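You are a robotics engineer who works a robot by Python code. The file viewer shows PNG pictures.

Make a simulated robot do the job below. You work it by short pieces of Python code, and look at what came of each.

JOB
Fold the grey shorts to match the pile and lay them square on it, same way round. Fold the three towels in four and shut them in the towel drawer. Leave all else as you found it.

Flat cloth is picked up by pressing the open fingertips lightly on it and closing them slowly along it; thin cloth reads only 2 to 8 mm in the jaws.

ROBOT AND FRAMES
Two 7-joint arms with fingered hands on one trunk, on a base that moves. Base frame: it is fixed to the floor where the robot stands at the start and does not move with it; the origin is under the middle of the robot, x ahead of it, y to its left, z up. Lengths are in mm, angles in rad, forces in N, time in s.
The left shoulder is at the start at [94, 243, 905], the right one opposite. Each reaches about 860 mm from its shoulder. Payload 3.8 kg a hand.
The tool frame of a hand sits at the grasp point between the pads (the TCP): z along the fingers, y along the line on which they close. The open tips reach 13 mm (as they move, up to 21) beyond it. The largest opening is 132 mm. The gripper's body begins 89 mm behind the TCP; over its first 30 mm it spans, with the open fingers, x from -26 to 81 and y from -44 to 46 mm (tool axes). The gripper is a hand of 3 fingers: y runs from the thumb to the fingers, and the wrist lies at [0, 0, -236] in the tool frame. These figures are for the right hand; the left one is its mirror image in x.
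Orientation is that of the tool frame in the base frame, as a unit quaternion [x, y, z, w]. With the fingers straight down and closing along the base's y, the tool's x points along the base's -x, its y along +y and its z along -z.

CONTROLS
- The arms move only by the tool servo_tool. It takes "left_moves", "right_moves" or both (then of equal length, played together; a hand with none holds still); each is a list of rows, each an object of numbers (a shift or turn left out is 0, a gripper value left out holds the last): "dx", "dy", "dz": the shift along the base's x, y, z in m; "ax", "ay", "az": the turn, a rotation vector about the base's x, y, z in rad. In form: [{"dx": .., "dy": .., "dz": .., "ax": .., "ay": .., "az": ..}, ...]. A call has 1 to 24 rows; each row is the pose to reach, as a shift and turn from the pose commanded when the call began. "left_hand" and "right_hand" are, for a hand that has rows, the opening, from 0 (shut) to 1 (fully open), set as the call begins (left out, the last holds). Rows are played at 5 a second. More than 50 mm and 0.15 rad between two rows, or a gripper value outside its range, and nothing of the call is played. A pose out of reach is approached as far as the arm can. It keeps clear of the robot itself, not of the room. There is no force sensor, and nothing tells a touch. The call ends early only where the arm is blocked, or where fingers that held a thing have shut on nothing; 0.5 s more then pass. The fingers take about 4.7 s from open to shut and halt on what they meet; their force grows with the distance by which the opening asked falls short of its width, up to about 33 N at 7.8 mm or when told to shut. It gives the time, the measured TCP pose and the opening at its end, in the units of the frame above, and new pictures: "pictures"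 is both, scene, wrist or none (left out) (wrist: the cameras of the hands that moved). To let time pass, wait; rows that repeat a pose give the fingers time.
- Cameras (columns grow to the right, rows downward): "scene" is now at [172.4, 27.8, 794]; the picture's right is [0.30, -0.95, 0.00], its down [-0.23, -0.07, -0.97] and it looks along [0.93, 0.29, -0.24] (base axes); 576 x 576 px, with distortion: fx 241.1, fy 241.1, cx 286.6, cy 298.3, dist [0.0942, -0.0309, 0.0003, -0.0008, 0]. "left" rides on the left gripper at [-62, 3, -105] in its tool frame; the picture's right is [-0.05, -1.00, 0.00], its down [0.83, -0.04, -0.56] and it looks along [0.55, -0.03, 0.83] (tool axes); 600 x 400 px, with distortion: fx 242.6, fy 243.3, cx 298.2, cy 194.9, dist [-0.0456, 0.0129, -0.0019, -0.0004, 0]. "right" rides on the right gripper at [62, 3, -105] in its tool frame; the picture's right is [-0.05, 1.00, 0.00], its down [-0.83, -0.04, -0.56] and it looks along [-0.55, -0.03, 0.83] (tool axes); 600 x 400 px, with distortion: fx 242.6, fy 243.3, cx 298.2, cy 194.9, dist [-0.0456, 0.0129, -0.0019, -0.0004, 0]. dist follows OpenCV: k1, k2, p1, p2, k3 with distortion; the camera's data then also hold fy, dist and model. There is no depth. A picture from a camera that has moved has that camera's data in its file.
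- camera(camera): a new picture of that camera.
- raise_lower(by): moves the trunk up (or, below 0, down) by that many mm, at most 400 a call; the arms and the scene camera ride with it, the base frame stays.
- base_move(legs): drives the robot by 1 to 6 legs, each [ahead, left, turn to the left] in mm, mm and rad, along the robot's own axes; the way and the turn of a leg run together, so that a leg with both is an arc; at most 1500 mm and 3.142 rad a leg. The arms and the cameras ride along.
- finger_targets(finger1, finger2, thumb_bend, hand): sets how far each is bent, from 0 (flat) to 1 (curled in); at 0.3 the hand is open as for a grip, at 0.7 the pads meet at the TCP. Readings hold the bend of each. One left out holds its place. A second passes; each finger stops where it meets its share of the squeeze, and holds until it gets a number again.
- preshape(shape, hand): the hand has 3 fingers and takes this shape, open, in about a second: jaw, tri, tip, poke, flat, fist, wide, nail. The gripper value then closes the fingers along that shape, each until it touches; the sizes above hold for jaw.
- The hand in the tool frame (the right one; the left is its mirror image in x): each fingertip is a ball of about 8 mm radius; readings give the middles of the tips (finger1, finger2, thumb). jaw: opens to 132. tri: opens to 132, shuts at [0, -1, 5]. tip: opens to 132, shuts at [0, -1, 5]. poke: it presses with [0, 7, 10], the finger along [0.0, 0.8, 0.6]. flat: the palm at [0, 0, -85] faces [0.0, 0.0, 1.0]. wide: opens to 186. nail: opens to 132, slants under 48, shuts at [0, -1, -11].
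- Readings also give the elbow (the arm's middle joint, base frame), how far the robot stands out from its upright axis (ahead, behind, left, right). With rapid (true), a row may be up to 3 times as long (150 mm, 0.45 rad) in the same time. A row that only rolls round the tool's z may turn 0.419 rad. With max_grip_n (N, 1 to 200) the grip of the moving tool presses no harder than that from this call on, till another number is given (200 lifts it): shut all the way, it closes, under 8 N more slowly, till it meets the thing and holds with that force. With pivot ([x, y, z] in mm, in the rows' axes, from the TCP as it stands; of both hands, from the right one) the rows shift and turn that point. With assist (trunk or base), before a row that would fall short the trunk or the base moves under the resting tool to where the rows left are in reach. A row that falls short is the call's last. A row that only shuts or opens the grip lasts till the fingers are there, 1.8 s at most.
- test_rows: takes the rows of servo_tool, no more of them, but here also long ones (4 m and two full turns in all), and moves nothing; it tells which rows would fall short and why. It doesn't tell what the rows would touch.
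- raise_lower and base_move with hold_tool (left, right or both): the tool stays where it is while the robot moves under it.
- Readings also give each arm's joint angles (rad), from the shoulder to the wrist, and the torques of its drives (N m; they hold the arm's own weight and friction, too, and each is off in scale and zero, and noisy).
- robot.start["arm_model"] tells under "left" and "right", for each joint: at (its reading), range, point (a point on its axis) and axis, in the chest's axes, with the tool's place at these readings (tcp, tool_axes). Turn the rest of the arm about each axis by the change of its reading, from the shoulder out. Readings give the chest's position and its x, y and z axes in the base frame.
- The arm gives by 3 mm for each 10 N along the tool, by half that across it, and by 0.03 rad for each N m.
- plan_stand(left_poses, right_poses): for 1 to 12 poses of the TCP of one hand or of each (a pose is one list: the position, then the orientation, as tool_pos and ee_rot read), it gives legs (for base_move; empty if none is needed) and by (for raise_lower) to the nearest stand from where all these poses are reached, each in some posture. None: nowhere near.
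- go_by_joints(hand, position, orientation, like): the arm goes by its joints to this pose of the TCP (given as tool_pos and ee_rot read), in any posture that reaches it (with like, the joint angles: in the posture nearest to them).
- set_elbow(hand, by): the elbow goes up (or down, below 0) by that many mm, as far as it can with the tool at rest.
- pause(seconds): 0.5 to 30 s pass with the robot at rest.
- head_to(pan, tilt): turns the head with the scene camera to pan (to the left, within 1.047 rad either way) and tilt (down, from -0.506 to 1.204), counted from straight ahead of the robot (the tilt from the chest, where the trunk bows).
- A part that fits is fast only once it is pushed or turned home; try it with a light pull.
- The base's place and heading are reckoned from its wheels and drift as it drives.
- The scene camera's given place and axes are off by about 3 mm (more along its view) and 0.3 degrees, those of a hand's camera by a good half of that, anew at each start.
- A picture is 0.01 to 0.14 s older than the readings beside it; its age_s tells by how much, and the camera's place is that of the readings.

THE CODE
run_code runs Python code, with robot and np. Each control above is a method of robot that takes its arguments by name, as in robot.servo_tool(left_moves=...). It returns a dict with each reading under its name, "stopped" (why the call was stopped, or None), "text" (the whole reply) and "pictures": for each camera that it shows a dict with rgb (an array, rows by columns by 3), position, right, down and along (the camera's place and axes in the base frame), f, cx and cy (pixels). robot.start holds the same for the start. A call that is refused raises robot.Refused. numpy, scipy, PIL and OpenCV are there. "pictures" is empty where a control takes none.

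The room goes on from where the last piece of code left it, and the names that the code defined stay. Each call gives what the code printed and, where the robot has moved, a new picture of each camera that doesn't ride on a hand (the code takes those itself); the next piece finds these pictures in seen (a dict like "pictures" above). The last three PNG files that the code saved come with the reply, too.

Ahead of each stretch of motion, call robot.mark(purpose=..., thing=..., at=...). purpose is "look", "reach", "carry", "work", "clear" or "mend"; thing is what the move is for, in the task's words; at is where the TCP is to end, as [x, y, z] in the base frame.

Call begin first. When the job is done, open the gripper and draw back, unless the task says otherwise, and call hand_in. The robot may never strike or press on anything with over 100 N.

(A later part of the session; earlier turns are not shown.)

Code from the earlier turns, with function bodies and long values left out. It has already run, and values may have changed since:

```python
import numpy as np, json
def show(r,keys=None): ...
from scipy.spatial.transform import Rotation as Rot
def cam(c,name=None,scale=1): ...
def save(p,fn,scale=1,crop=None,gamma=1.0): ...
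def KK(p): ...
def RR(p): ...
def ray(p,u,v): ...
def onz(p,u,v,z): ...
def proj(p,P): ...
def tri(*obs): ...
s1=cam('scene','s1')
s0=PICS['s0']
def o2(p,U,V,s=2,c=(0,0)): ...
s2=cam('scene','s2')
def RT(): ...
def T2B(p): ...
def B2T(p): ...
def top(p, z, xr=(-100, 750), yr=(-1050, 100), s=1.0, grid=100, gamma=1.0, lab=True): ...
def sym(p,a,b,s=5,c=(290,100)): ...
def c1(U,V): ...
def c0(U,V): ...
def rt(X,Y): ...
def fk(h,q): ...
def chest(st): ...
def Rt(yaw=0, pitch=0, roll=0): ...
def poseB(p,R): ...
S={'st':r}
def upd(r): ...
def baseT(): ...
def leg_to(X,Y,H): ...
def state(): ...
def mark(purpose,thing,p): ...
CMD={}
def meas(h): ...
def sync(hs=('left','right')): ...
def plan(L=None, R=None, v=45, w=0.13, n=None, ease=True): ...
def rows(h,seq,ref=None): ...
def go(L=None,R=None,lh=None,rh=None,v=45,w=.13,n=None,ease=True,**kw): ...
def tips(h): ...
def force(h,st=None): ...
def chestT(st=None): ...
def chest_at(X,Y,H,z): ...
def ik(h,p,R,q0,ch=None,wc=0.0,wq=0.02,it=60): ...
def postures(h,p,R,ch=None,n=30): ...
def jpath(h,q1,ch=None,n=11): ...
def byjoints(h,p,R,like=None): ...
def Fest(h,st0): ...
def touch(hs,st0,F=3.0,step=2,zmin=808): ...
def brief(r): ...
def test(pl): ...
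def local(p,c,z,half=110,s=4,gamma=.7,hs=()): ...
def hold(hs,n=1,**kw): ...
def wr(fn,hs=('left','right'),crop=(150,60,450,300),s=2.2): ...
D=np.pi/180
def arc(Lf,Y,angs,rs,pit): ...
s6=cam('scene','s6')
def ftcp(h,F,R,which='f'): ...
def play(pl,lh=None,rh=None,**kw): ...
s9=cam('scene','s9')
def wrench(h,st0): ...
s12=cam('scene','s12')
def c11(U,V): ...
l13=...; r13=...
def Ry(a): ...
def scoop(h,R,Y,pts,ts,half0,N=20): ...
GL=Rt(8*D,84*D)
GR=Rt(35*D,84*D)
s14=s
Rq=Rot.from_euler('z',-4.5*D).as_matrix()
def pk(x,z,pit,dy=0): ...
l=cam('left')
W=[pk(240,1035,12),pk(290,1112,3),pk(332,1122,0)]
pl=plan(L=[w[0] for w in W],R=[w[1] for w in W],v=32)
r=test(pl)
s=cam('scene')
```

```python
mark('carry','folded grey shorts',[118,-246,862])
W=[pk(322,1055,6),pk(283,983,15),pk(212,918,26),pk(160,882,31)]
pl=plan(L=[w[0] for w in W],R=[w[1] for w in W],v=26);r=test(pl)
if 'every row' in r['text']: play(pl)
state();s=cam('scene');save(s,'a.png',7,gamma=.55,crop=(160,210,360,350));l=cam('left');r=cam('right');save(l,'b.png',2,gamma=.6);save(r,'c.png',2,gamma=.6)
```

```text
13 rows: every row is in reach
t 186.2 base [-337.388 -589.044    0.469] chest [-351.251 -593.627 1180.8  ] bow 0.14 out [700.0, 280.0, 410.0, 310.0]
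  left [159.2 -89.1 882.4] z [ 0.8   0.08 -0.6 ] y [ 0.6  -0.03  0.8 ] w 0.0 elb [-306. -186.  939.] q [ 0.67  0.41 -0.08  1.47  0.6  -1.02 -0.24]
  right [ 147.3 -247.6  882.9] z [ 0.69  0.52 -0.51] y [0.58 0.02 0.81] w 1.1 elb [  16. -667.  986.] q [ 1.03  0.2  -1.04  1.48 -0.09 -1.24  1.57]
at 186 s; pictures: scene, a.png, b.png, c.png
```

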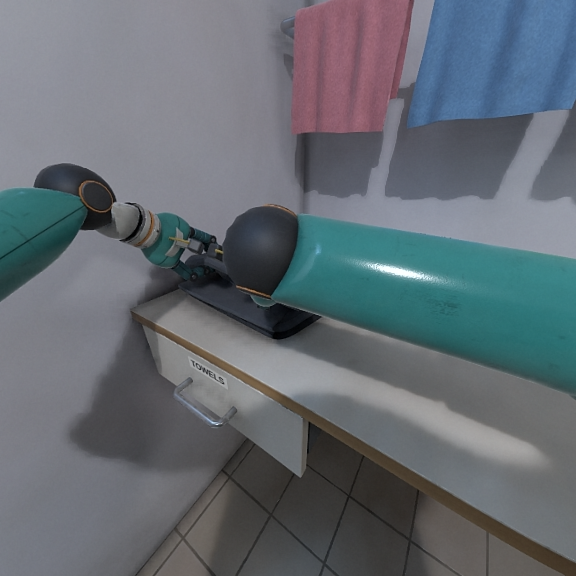

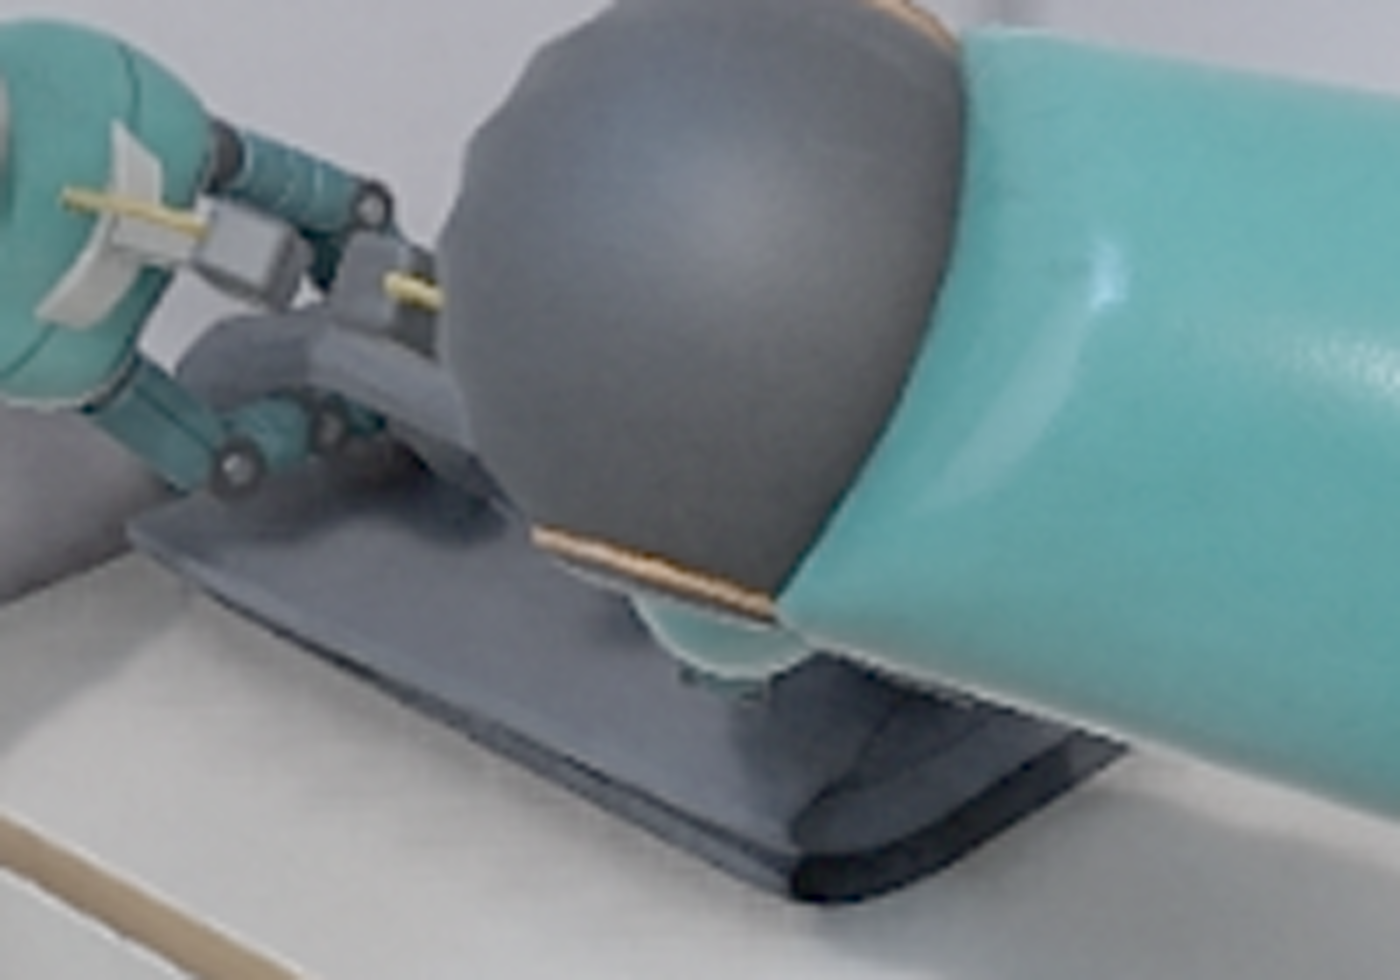

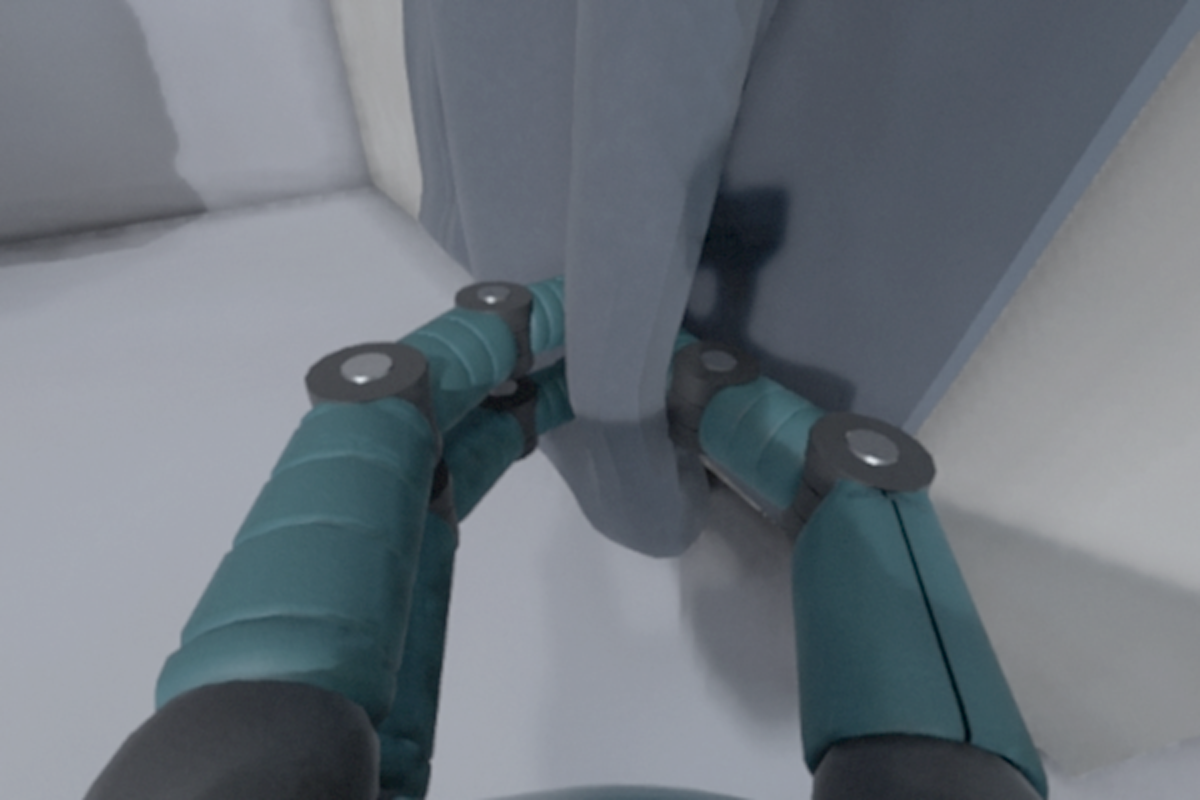

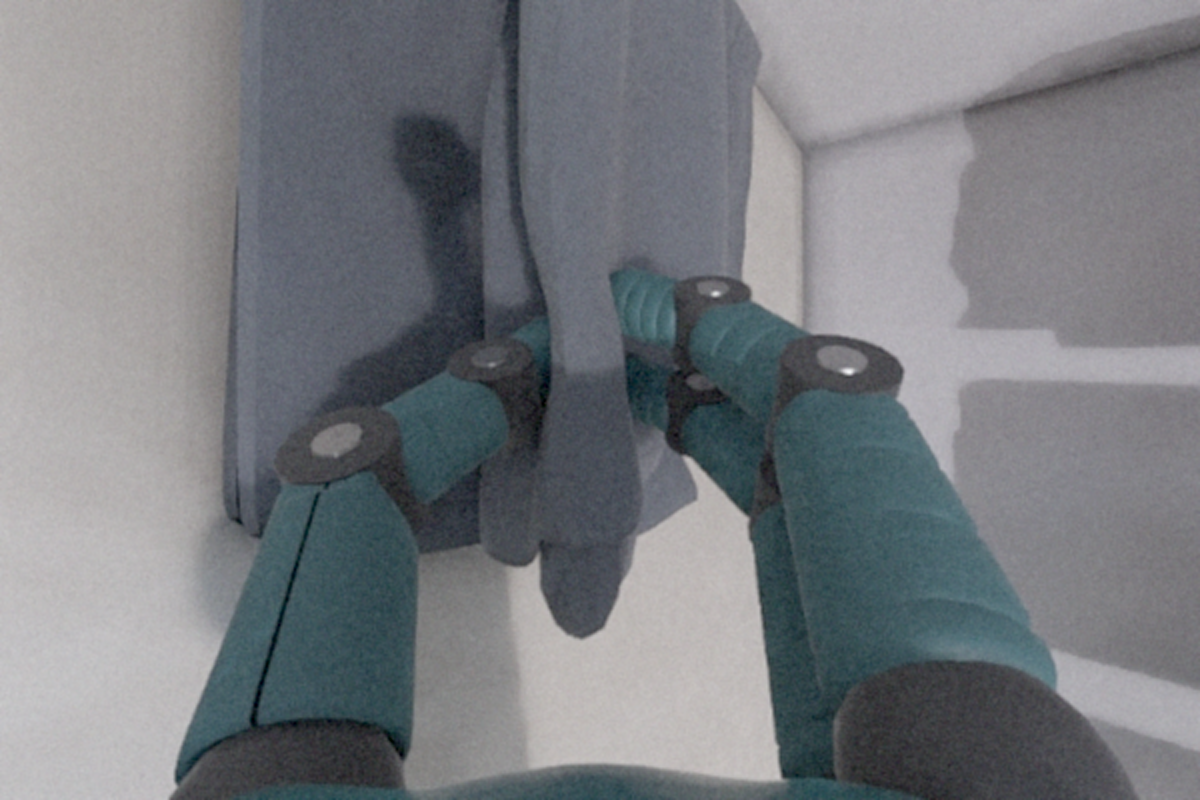

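```python
print([B2T(onz(*o2(l,*uv),828)).round() for uv in[(1185,62),(925,415)]],[B2T(onz(*o2(r,*uv),828)).round() for uv in[(243,20),(237,300),(245,530)]])
print('wall',[B2T(onz(*o2(l,*uv),800)).round() for uv in[(372,188),(1075,778)]],B2T(onz(*o2(r,803,146),800)).round())
W=[pk(128,864,32)]
go(L=[w[0] for w in W],R=[w[1] for w in W],v=14)
s=cam('scene');save(s,'a.png',7,gamma=.55,crop=(160,210,360,350));l=cam('left');r=cam('right');save(l,'b.png',2,gamma=.6);save(r,'c.png',2,gamma=.6)
```

```text
[array([  96., -156.,  828.]), array([102., -86., 828.])] [array([  91., -169.,  828.]), array([  87., -232.,  828.]), array([  86., -284.,  828.])]
wall [array([706.,   8., 800.]), array([ 22.,  19., 800.])] [689.  17. 800.]
at 187 s; pictures: scene, a.png, b.png, c.png
```

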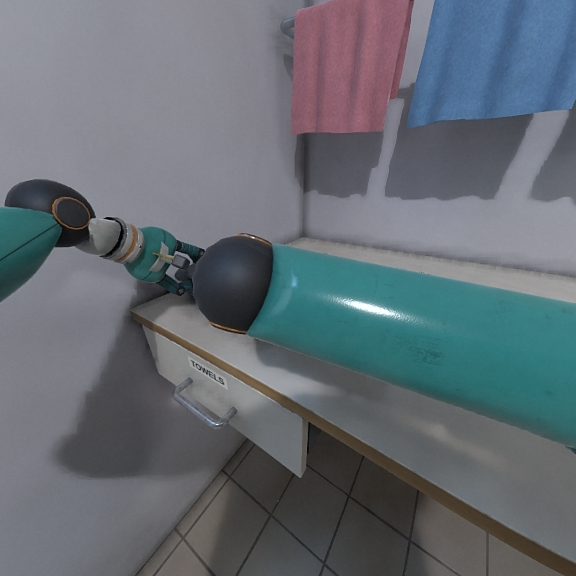

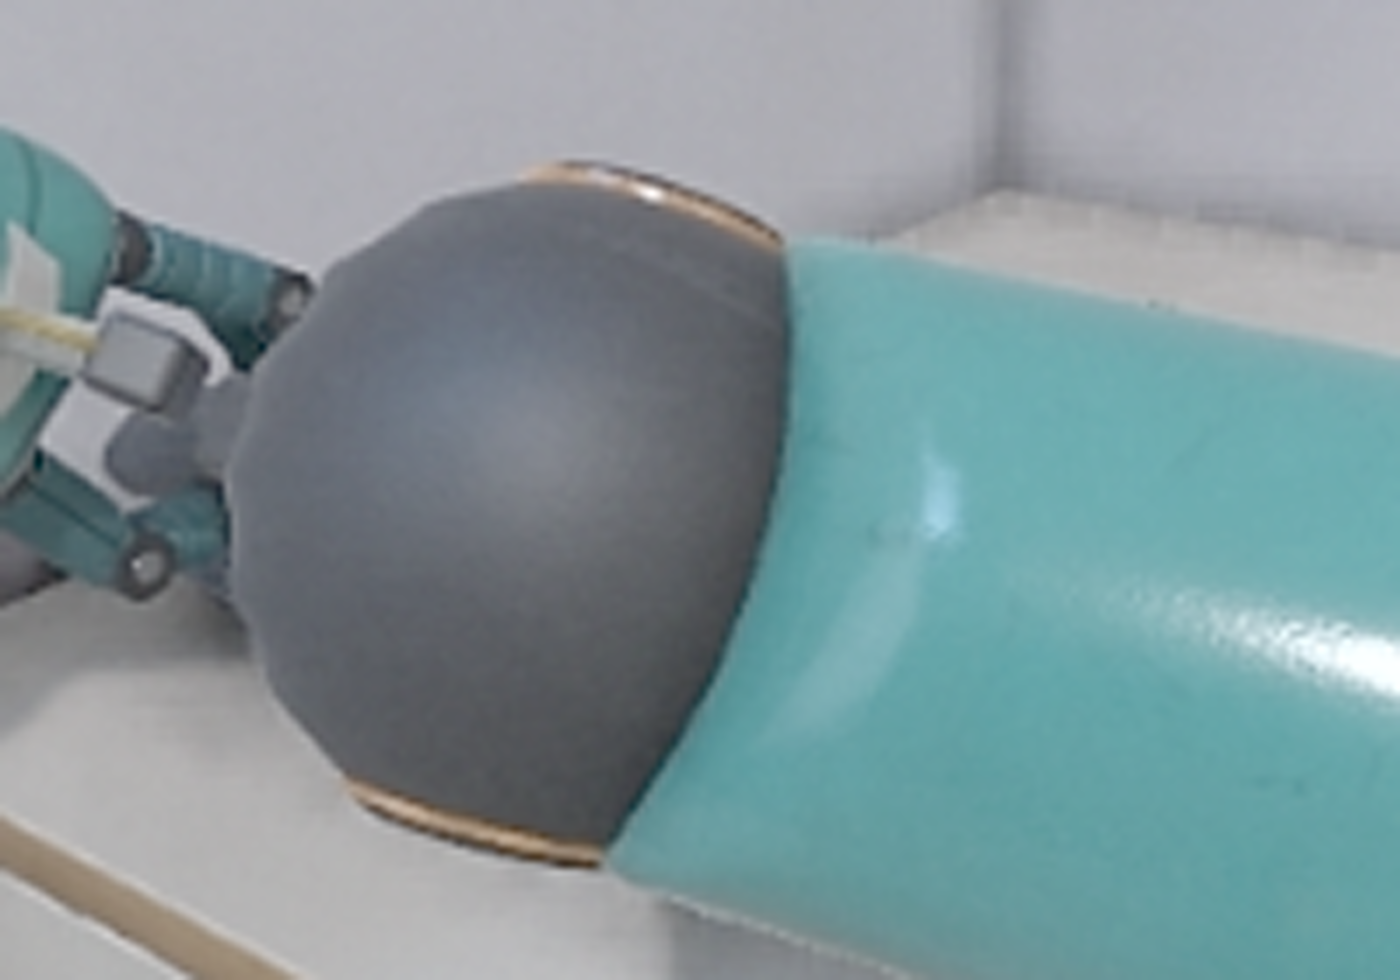

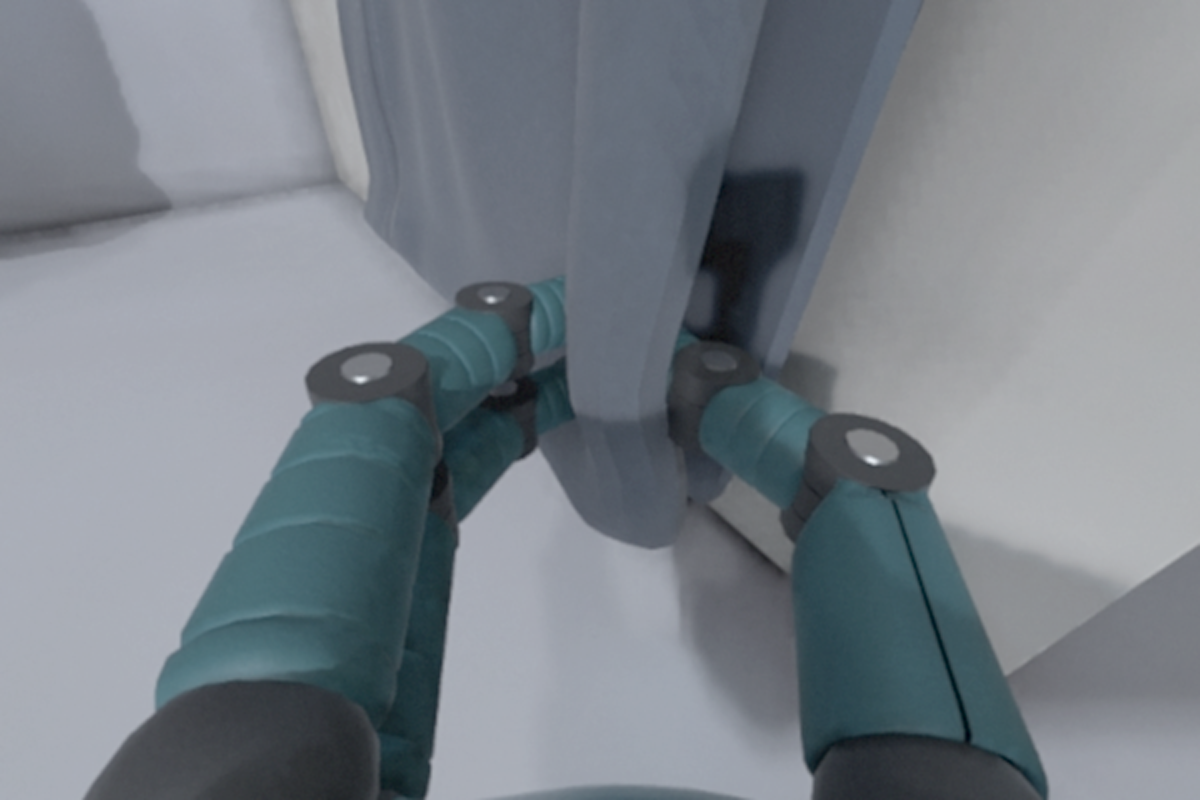

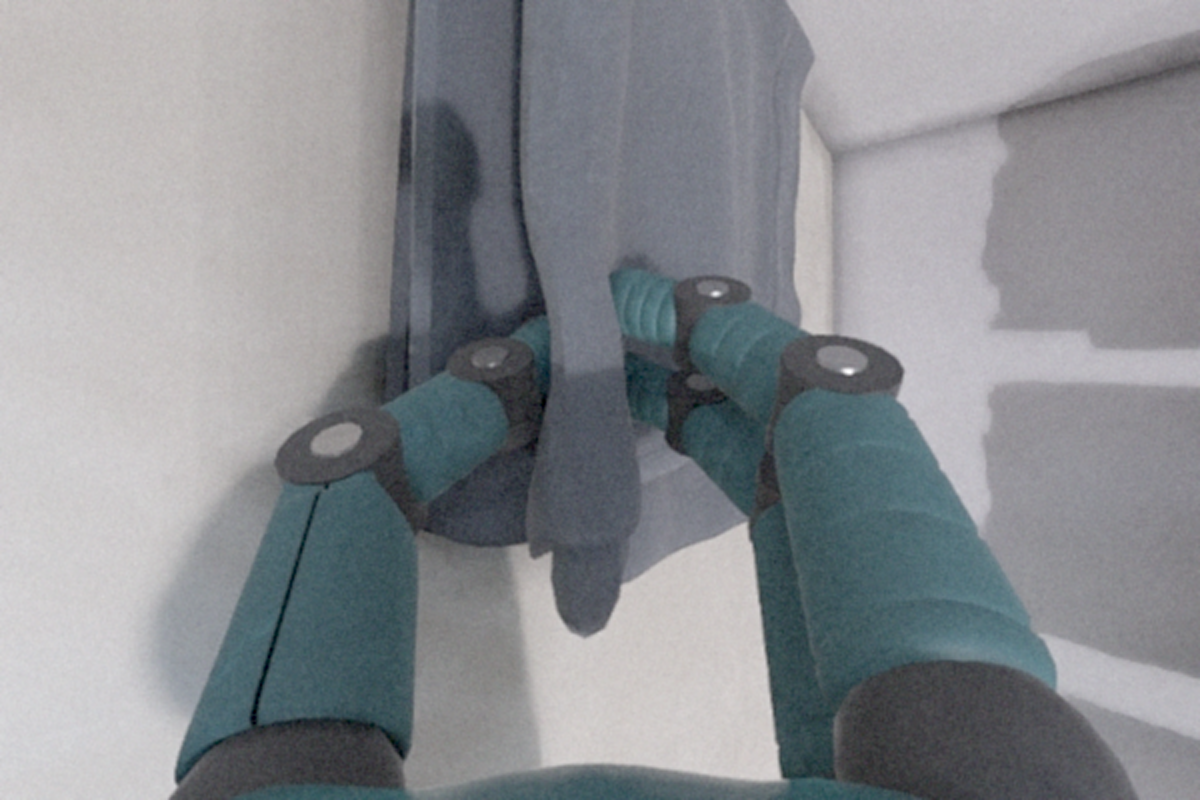

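```python
mark('clear','folded grey shorts',[-20,-400,930])
yl=CMD['left'][1][:,1];yr=CMD['right'][1][:,1]
go(L=[(CMD['left'][0]+yl*21,None)],R=[(CMD['right'][0]+yr*21,None)],lh=.32,rh=.32,n=8,ease=False)
go(L=[(CMD['left'][0]+[-30,0,-2],None),(CMD['left'][0]+[-62,0,-2],None)],R=[(CMD['right'][0]+[-30,0,-2],None),(CMD['right'][0]+[-62,-5,-2],None)],v=14)
pl=plan(L=[([60,-110,930],None),([70,-150,1010],Rq@Ry(40*D)@GL)],R=[([50,-300,920],None),([70,-480,960],Rt(20*D,35*D))]);r=test(pl)
if 'every row' in r['text']: play(pl)
state();s=cam('scene');save(s,'a.png',7,gamma=.55,crop=(160,210,360,350));l=cam('left');r=cam('right');save(l,'b.png',2,gamma=.6);save(top(s,850,xr=(-20,420),yr=(-400,60),s=2,grid=50,gamma=.6),'c.png')
```

```text
7 rows: every row is in reach
t 193.1 base [-337.388 -589.044    0.469] chest [-351.062 -593.562 1180.6  ] bow 0.14 out [600.0, 280.0, 450.0, 430.0]
  left [  69.7 -150.3 1010.2] z [ 0.69  0.08 -0.71] y [ 0.72 -0.04  0.69] w 43.7 elb [-307. -151.  969.] q [ 0.74  0.54 -0.06  2.    0.64 -1.66  0.08]
  right [  69.4 -480.   959.6] z [ 0.54  0.2  -0.82] y [0.77 0.28 0.57] w 43.0 elb [  95. -771. 1071.] q [ 1.16  0.67 -0.99  2.32  0.69 -1.99  1.64]
at 193 s; pictures: scene, a.png, b.png, c.png
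```

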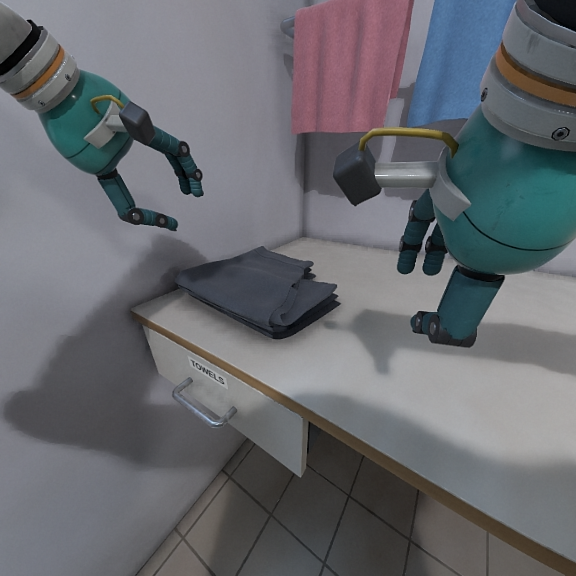

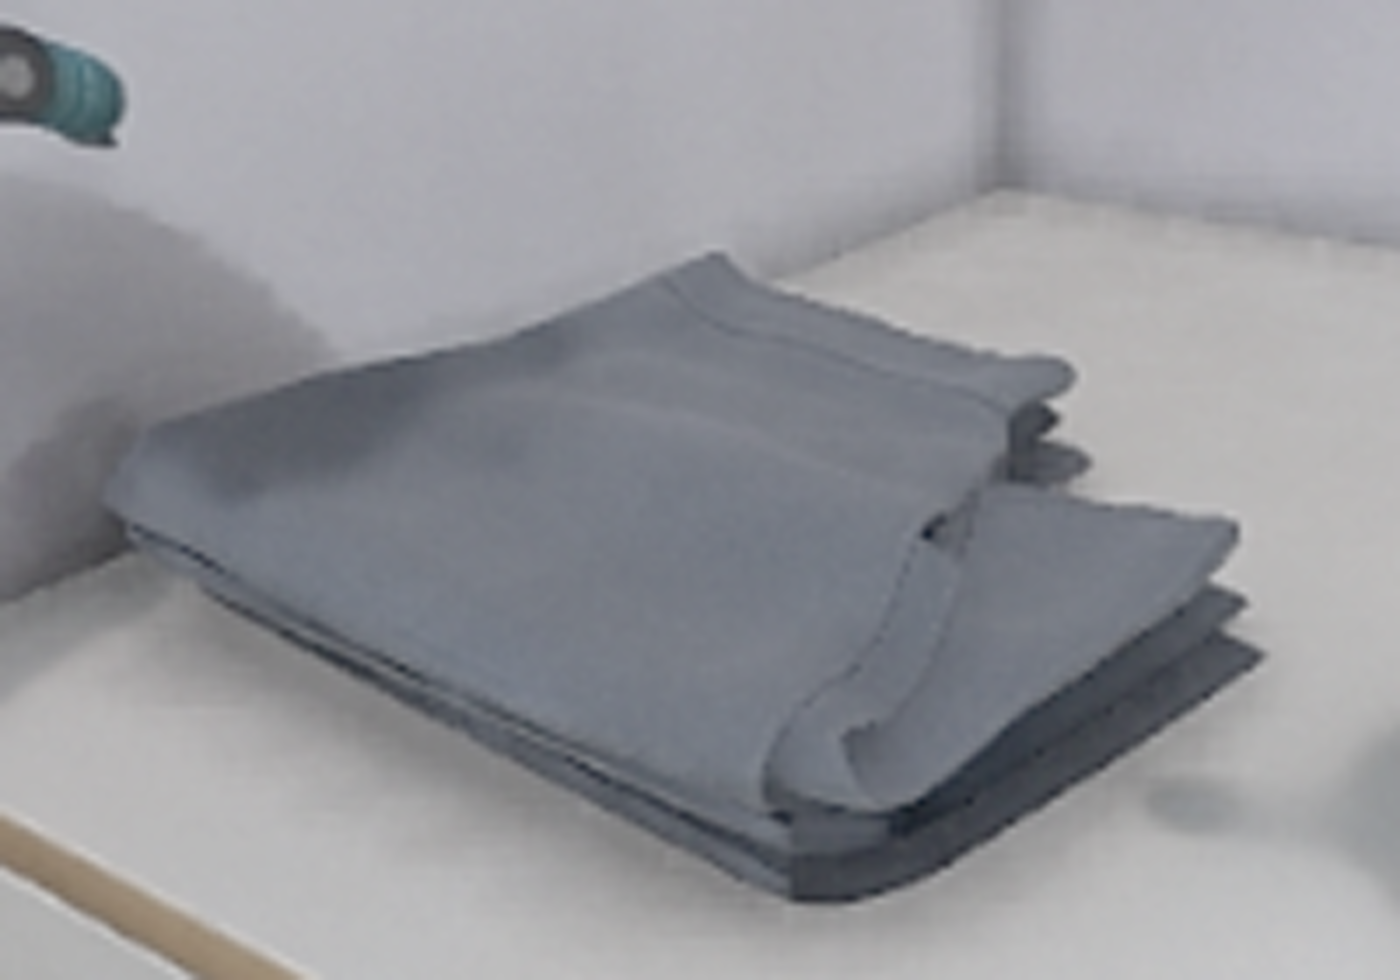

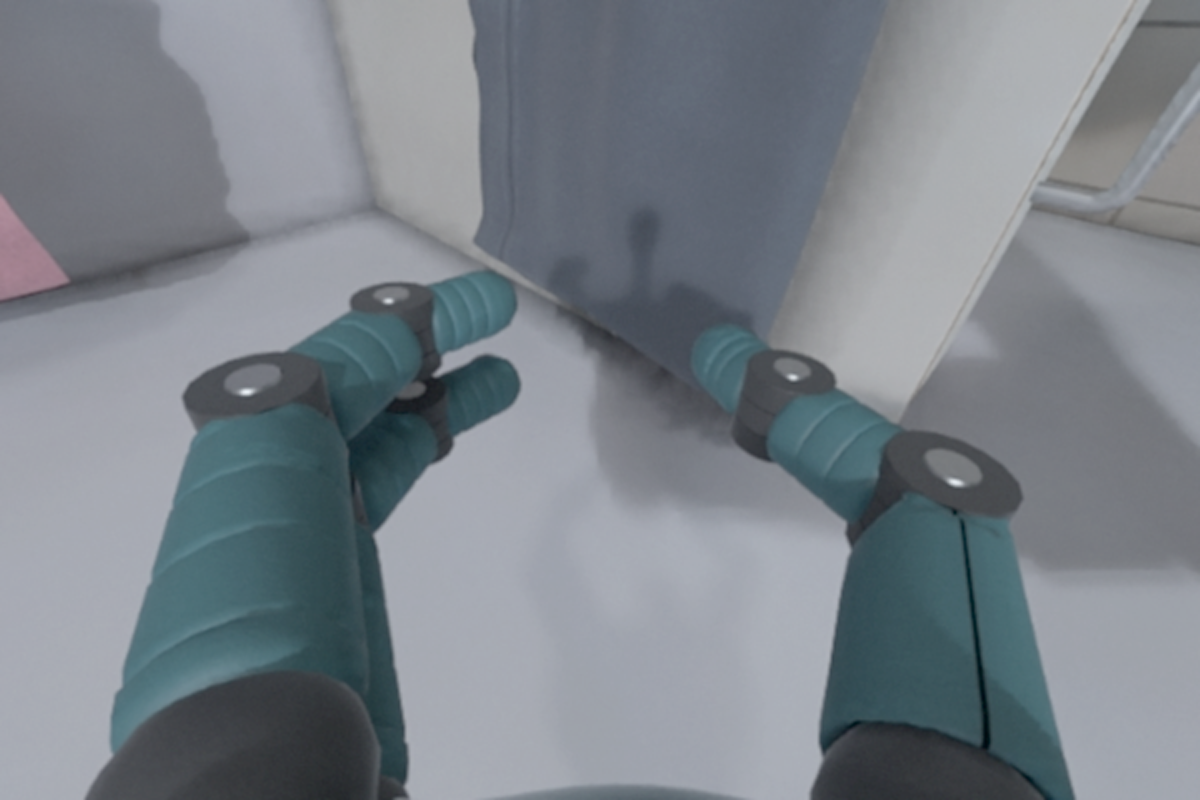

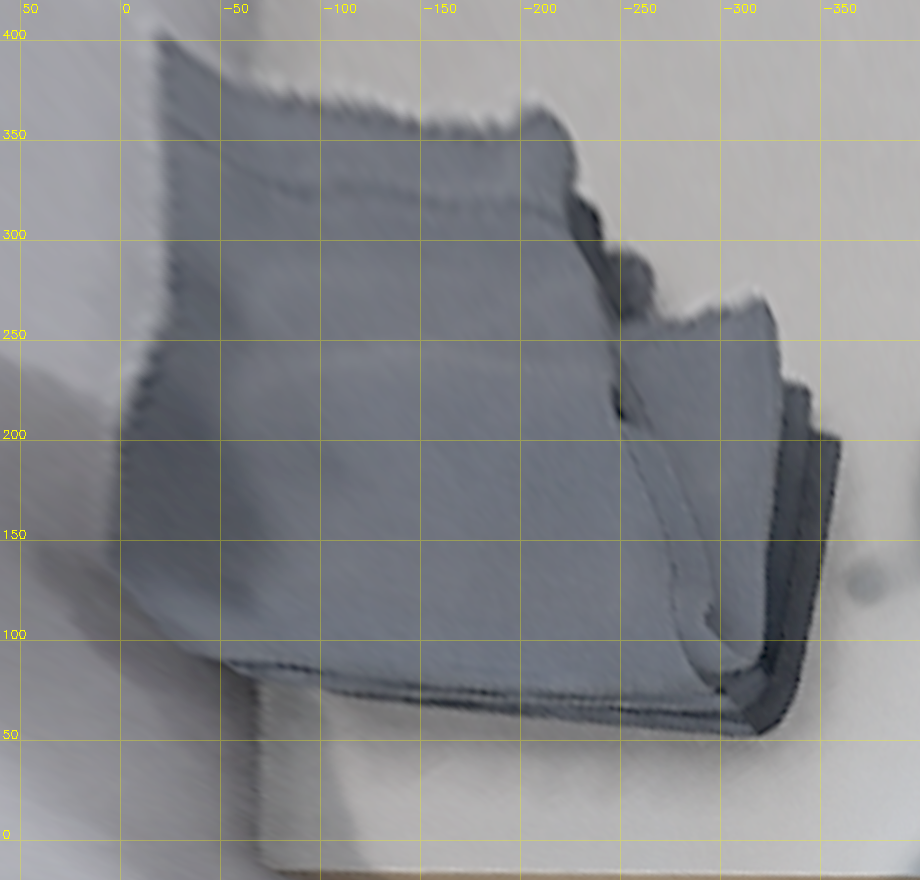

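```python
s15=s; save(s15,'a.png',4,crop=(270,0,576,160),gamma=.8)
r15=cam('right','r15');l15=l
F={
'pink BL':[o2(s14,584,268),o2(s12,0,41) if False else o2(s1,328,312),o2(s0,690,265)],
'pink BR':[o2(s15,383,131,1),o2(s12,182,41),o2(l15,70,283) if False else o2(s9,249,55)],
'blue BL':[o2(s15,408,127,1),o2(s12,237,38),o2(s9,313,55)],
'blue BR':[o2(s12,490,24),o2(s1,686,310),o2(s2,293,220),o2(s6,410,16)],
'green BL':[o2(s12,546,26),o2(s9,645,43),o2(l13,326,274),o2(s6,470,20)],
'green BR':[o2(s12,803,35),o2(s9,908,55),o2(l13,331,92),o2(s6,738,36)],
'green TL':[o2(l13,174,261),o2(r13,1016,221),o2(s1,759,92)],
'green TR':[o2(l13,160,70),o2(s1,974,81),o2(s2,517,7)],
'blue TR':[o2(l13,177,302),o2(r13,1020,180),o2(s1,711,97)],
'pink TL':[o2(s15,296,12,1),o2(s1,294,111),o2(s0,706,95)],
}
for k,v in F.items():
    X,e=tri(*v);print(k,B2T(X).round(),np.abs(e).max())
save(r15,'b.png',2,gamma=.7)
```

```text
pink BL [ 526.  -41. 1134.] 1.6
pink BR [ 447. -314. 1116.] 1.6
blue BL [ 459. -358. 1118.] 2.3
blue BR [ 493. -579. 1131.] 0.9
green BL [ 519. -634. 1131.] 3.1
green BR [ 531. -884. 1125.] 5.3
green TL [ 556. -654. 1369.] 1.4
green TR [ 547. -906. 1364.] 2.6
blue TR [ 553. -595. 1367.] 1.9
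pink TL [ 531.  -48. 1356.] 1.5
at 193 s; pictures: a.png, b.png
```

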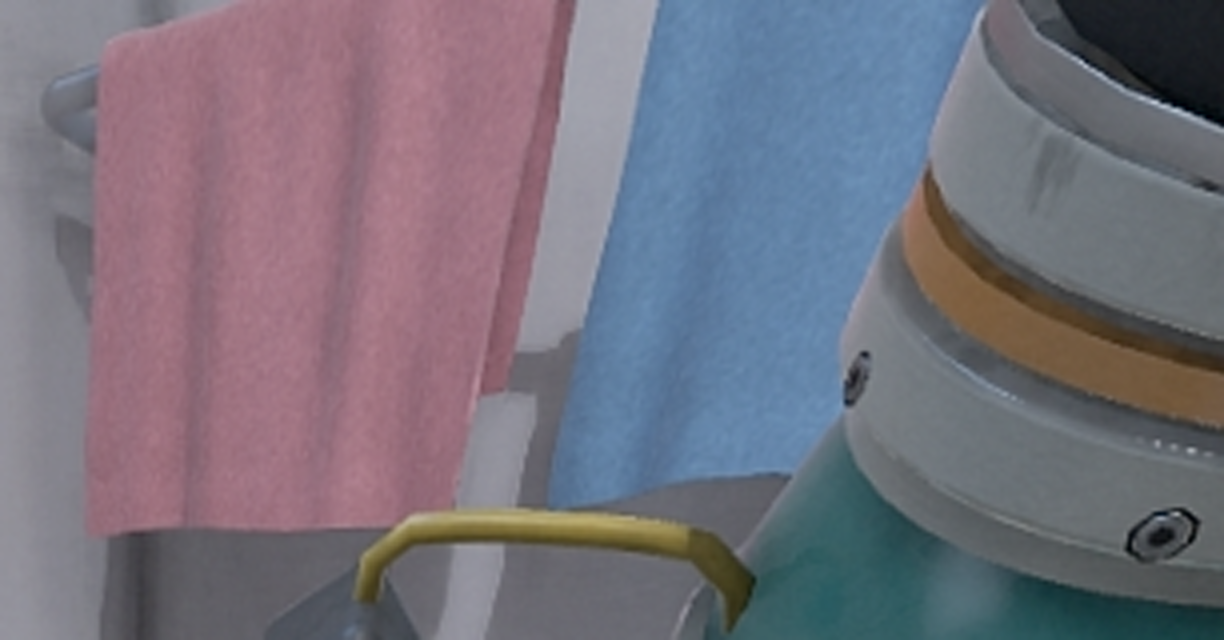

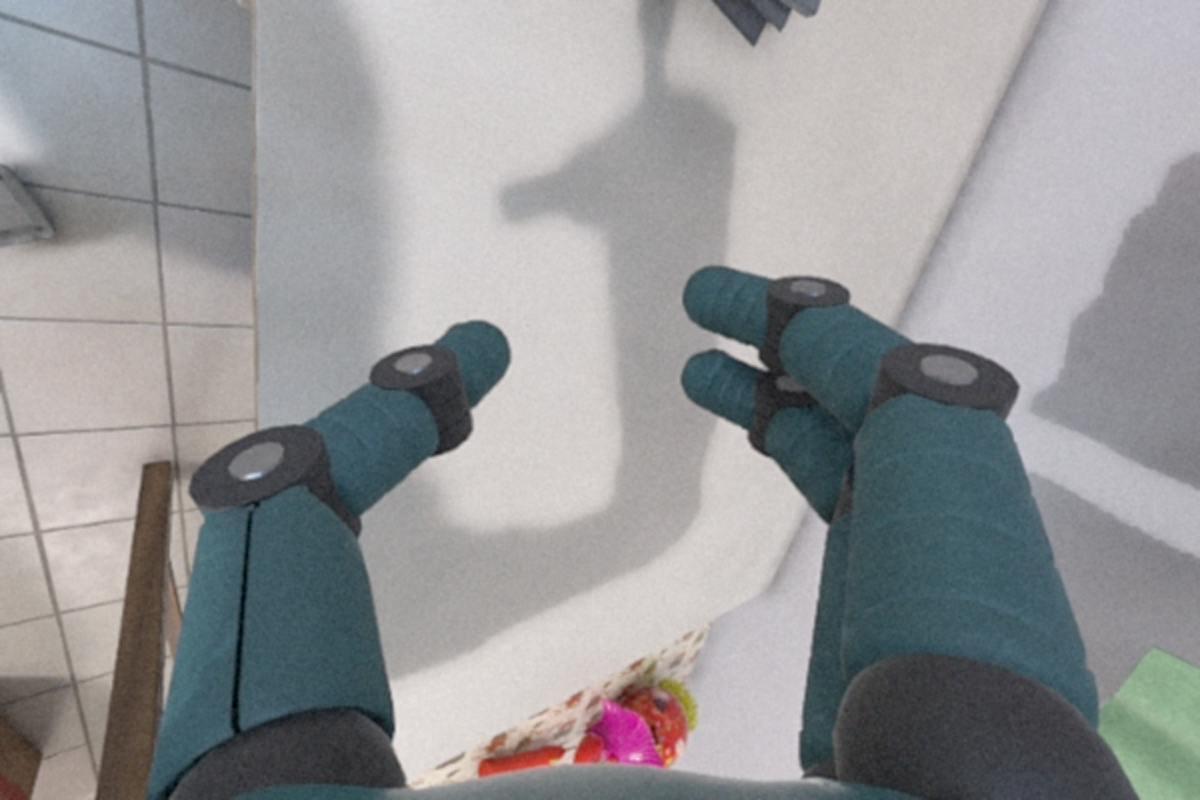

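```python
TL=Rt(8*D,115*D);TR=Rt(20*D,115*D)
for ch,nm in((chest_at(-205,-450,.12,1100),'a'),(chest_at(-205,-430,.1,1070),'b')):
    for h,p,R in(('left',[548,-68,1165],TL),('right',[548,-265,1165],TR),('left',[465,-80,1160],TL),('left',[400,-110,1290],Rt(8*D,80*D))):
        q,e,pts,m=ik(h,p,R,S['st'][h+'_joint angles'] if h=='right' else [1.1,.3,0,1,.7,-.5,-.4],ch);print(nm,h,p,q.round(2),round(e),'elb',pts[3].round(),'d',np.linalg.norm(pts[5]-pts[1]).round())
sync()
pl=plan(L=[([139,-165,1200],Rt(28*D,110*D))],R=[([170,-420,1080],Rt(32*D,70*D)),([216,-360,1200],Rt(40*D,110*D))]) if False else plan(L=[([110,-160,1100],Rt(18*D,80*D)),([139,-165,1200],Rt(28*D,112*D))],R=[([170,-420,1080],Rt(32*D,70*D)),([216,-360,1200],Rt(40*D,112*D))])
test(pl);
```

```text
a left [548, -68, 1165] [ 1.23  0.29  0.32  1.37  0.23 -0.22 -0.16] 0 elb [  86. -145.  908.] d 519.0
a right [548, -265, 1165] [ 1.84  0.36 -1.22  1.03 -0.71 -0.91  1.95] 0 elb [ 204. -601. 1071.] d 568.0
a left [465, -80, 1160] [ 1.04  0.21  0.33  1.77  0.17 -0.42 -0.12] 0 elb [  40. -156.  856.] d 438.0
a left [400, -110, 1290] [ 1.56  0.88 -0.06  1.89  0.47 -1.62  0.52] 0 elb [  93.  -16. 1071.] d 412.0
b left [548, -68, 1165] [ 1.31  0.27  0.35  1.5   0.12 -0.35 -0.1 ] 0 elb [ 108. -141.  876.] d 494.0
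b right [548, -265, 1165] [ 1.91  0.45 -1.17  1.19 -0.63 -0.93  1.83] 0 elb [ 221. -609. 1049.] d 547.0
b left [465, -80, 1160] [ 1.14  0.21  0.35  1.88  0.09 -0.55 -0.08] 0 elb [  68. -148.  829.] d 413.0
b left [400, -110, 1290] [ 1.77  1.06 -0.23  1.9   0.6  -1.64  0.68] 0 elb [  99.   23. 1092.] d 410.0
12 rows: every row is in reach
at 193 s; pictures: scene
```

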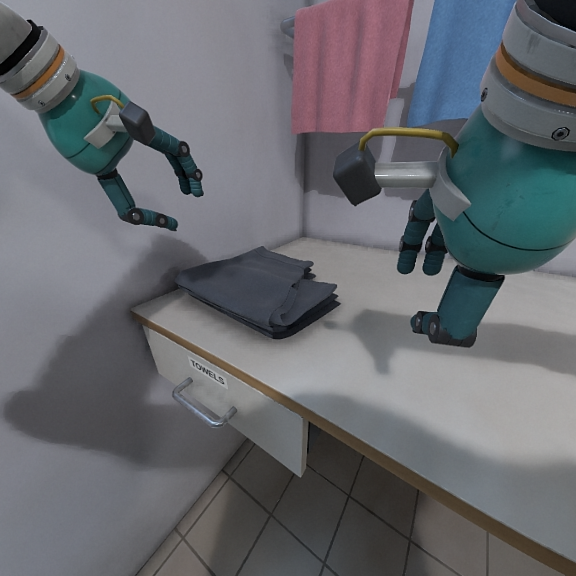

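```python
mark('reach','pink towel',[548,-265,1165])
pl=plan(L=[([130,-160,1100],Rt(18*D,80*D)),([175,-150,1210],Rt(25*D,113*D))],R=[([180,-420,1080],Rt(32*D,70*D)),([255,-345,1210],Rt(38*D,113*D))]);r=test(pl)
if 'every row' in r['text'] and play(pl,lh=.78,rh=.78):
    state()
    st=S['st'];b=baseT()
    for k in('left_elbow','left_tool_pos','right_tool_pos'):
        p=B2T(st[k]);q=Rot.from_euler('z',.18-b[2]).as_matrix()@(p-[b[0],b[1],0])+[-195,-440,0];print(k,q.round())
```

```text
13 rows: every row is in reach
t 196.2 base [-337.388 -589.044    0.469] chest [-351.596 -593.852 1181.   ] bow 0.14 out [700.0, 280.0, 310.0, 430.0]
  left [ 174.8 -148.9 1209.6] z [0.83 0.39 0.39] y [-0.36 -0.17  0.92] w 102.5 elb [-247. -287.  925.] q [ 0.73  0.05 -0.01  1.81 -0.46 -0.44  0.44]
  right [ 255.3 -344.4 1210.7] z [0.73 0.56 0.39] y [-0.31 -0.24  0.92] w 102.9 elb [ 110. -775. 1126.] q [ 1.33  0.76 -1.18  1.81 -0.65 -1.14  1.77]
left_elbow [ -22. -176.  925.]
left_tool_pos [ 421. -164. 1210.]
right_tool_pos [ 443. -374. 1211.]
at 196 s; pictures: scene
```

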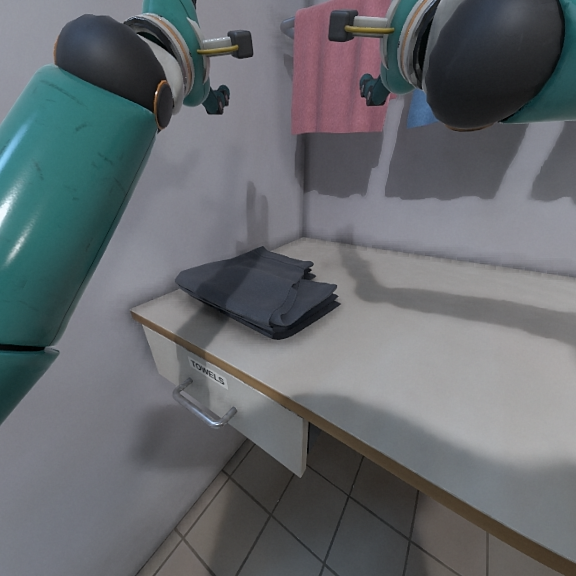

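```python
upd(robot.base_move(legs=[leg_to(-198,-440,0.18)]));sync();state()
upd(robot.raise_lower(by=-45));sync();state()
pl=plan(L=[([462,-84,1162],TL)],R=[([466,-295,1162],TR)],v=30);r=test(pl)
if 'every row' in r['text']: play(pl)
upd(robot.head_to(pan=0.12,tilt=0.0));state()
s=cam('scene');save(s,'a.png',2);l=cam('left');r=cam('right');save(l,'b.png',2,gamma=.8);save(r,'c.png',2,gamma=.8)
```

```text
t 198.1 base [-200.536 -443.833    0.18 ] chest [-214.417 -444.084 1180.9  ] bow 0.14 out [700.0, 280.0, 310.0, 430.0]
  left [ 416.1 -166.9 1209. ] z [0.91 0.14 0.39] y [-0.39 -0.06  0.92] w 102.5 elb [ -28. -178.  925.] q [ 0.74  0.05 -0.02  1.81 -0.45 -0.44  0.44]
  right [ 438.  -377.3 1209.4] z [0.86 0.33 0.39] y [-0.36 -0.14  0.92] w 102.9 elb [ 176. -750. 1126.] q [ 1.33  0.76 -1.18  1.81 -0.65 -1.14  1.77]
t 199.3 base [-200.224 -443.513    0.18 ] chest [-181.813 -438.309 1136.8  ] bow 0.32 out [700.0, 280.0, 310.0, 330.0]
  left [ 415.5 -167.4 1165.2] z [0.91 0.13 0.39] y [-0.39 -0.06  0.92] w 102.5 elb [ -12. -202.  862.] q [ 0.85 -0.01  0.07  1.96 -0.29 -0.49  0.18]
  right [ 437.5 -377.4 1165.5] z [0.86 0.33 0.38] y [-0.36 -0.14  0.92] w 102.9 elb [ 110. -656.  889.] q [ 0.95  0.26 -0.36  1.93 -0.64 -0.69  0.86]
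5 rows: every row is in reach
t 202.7 base [-200.224 -443.513    0.18 ] chest [-181.53  -438.211 1136.8  ] bow 0.32 out [760.0, 280.0, 320.0, 310.0]
  left [ 462.4  -84.6 1160.4] z [0.9  0.13 0.42] y [-0.42 -0.06  0.91] w 102.5 elb [   8. -131.  884.] q [ 0.92  0.21  0.15  1.71 -0.13 -0.3   0.24]
  right [ 466.  -294.7 1161.9] z [0.85 0.31 0.42] y [-0.4  -0.15  0.91] w 102.9 elb [ 108. -570.  906.] q [ 1.08  0.02 -0.34  1.59 -1.01 -0.55  1.05]
at 203 s; pictures: scene, a.png, b.png, c.png
```

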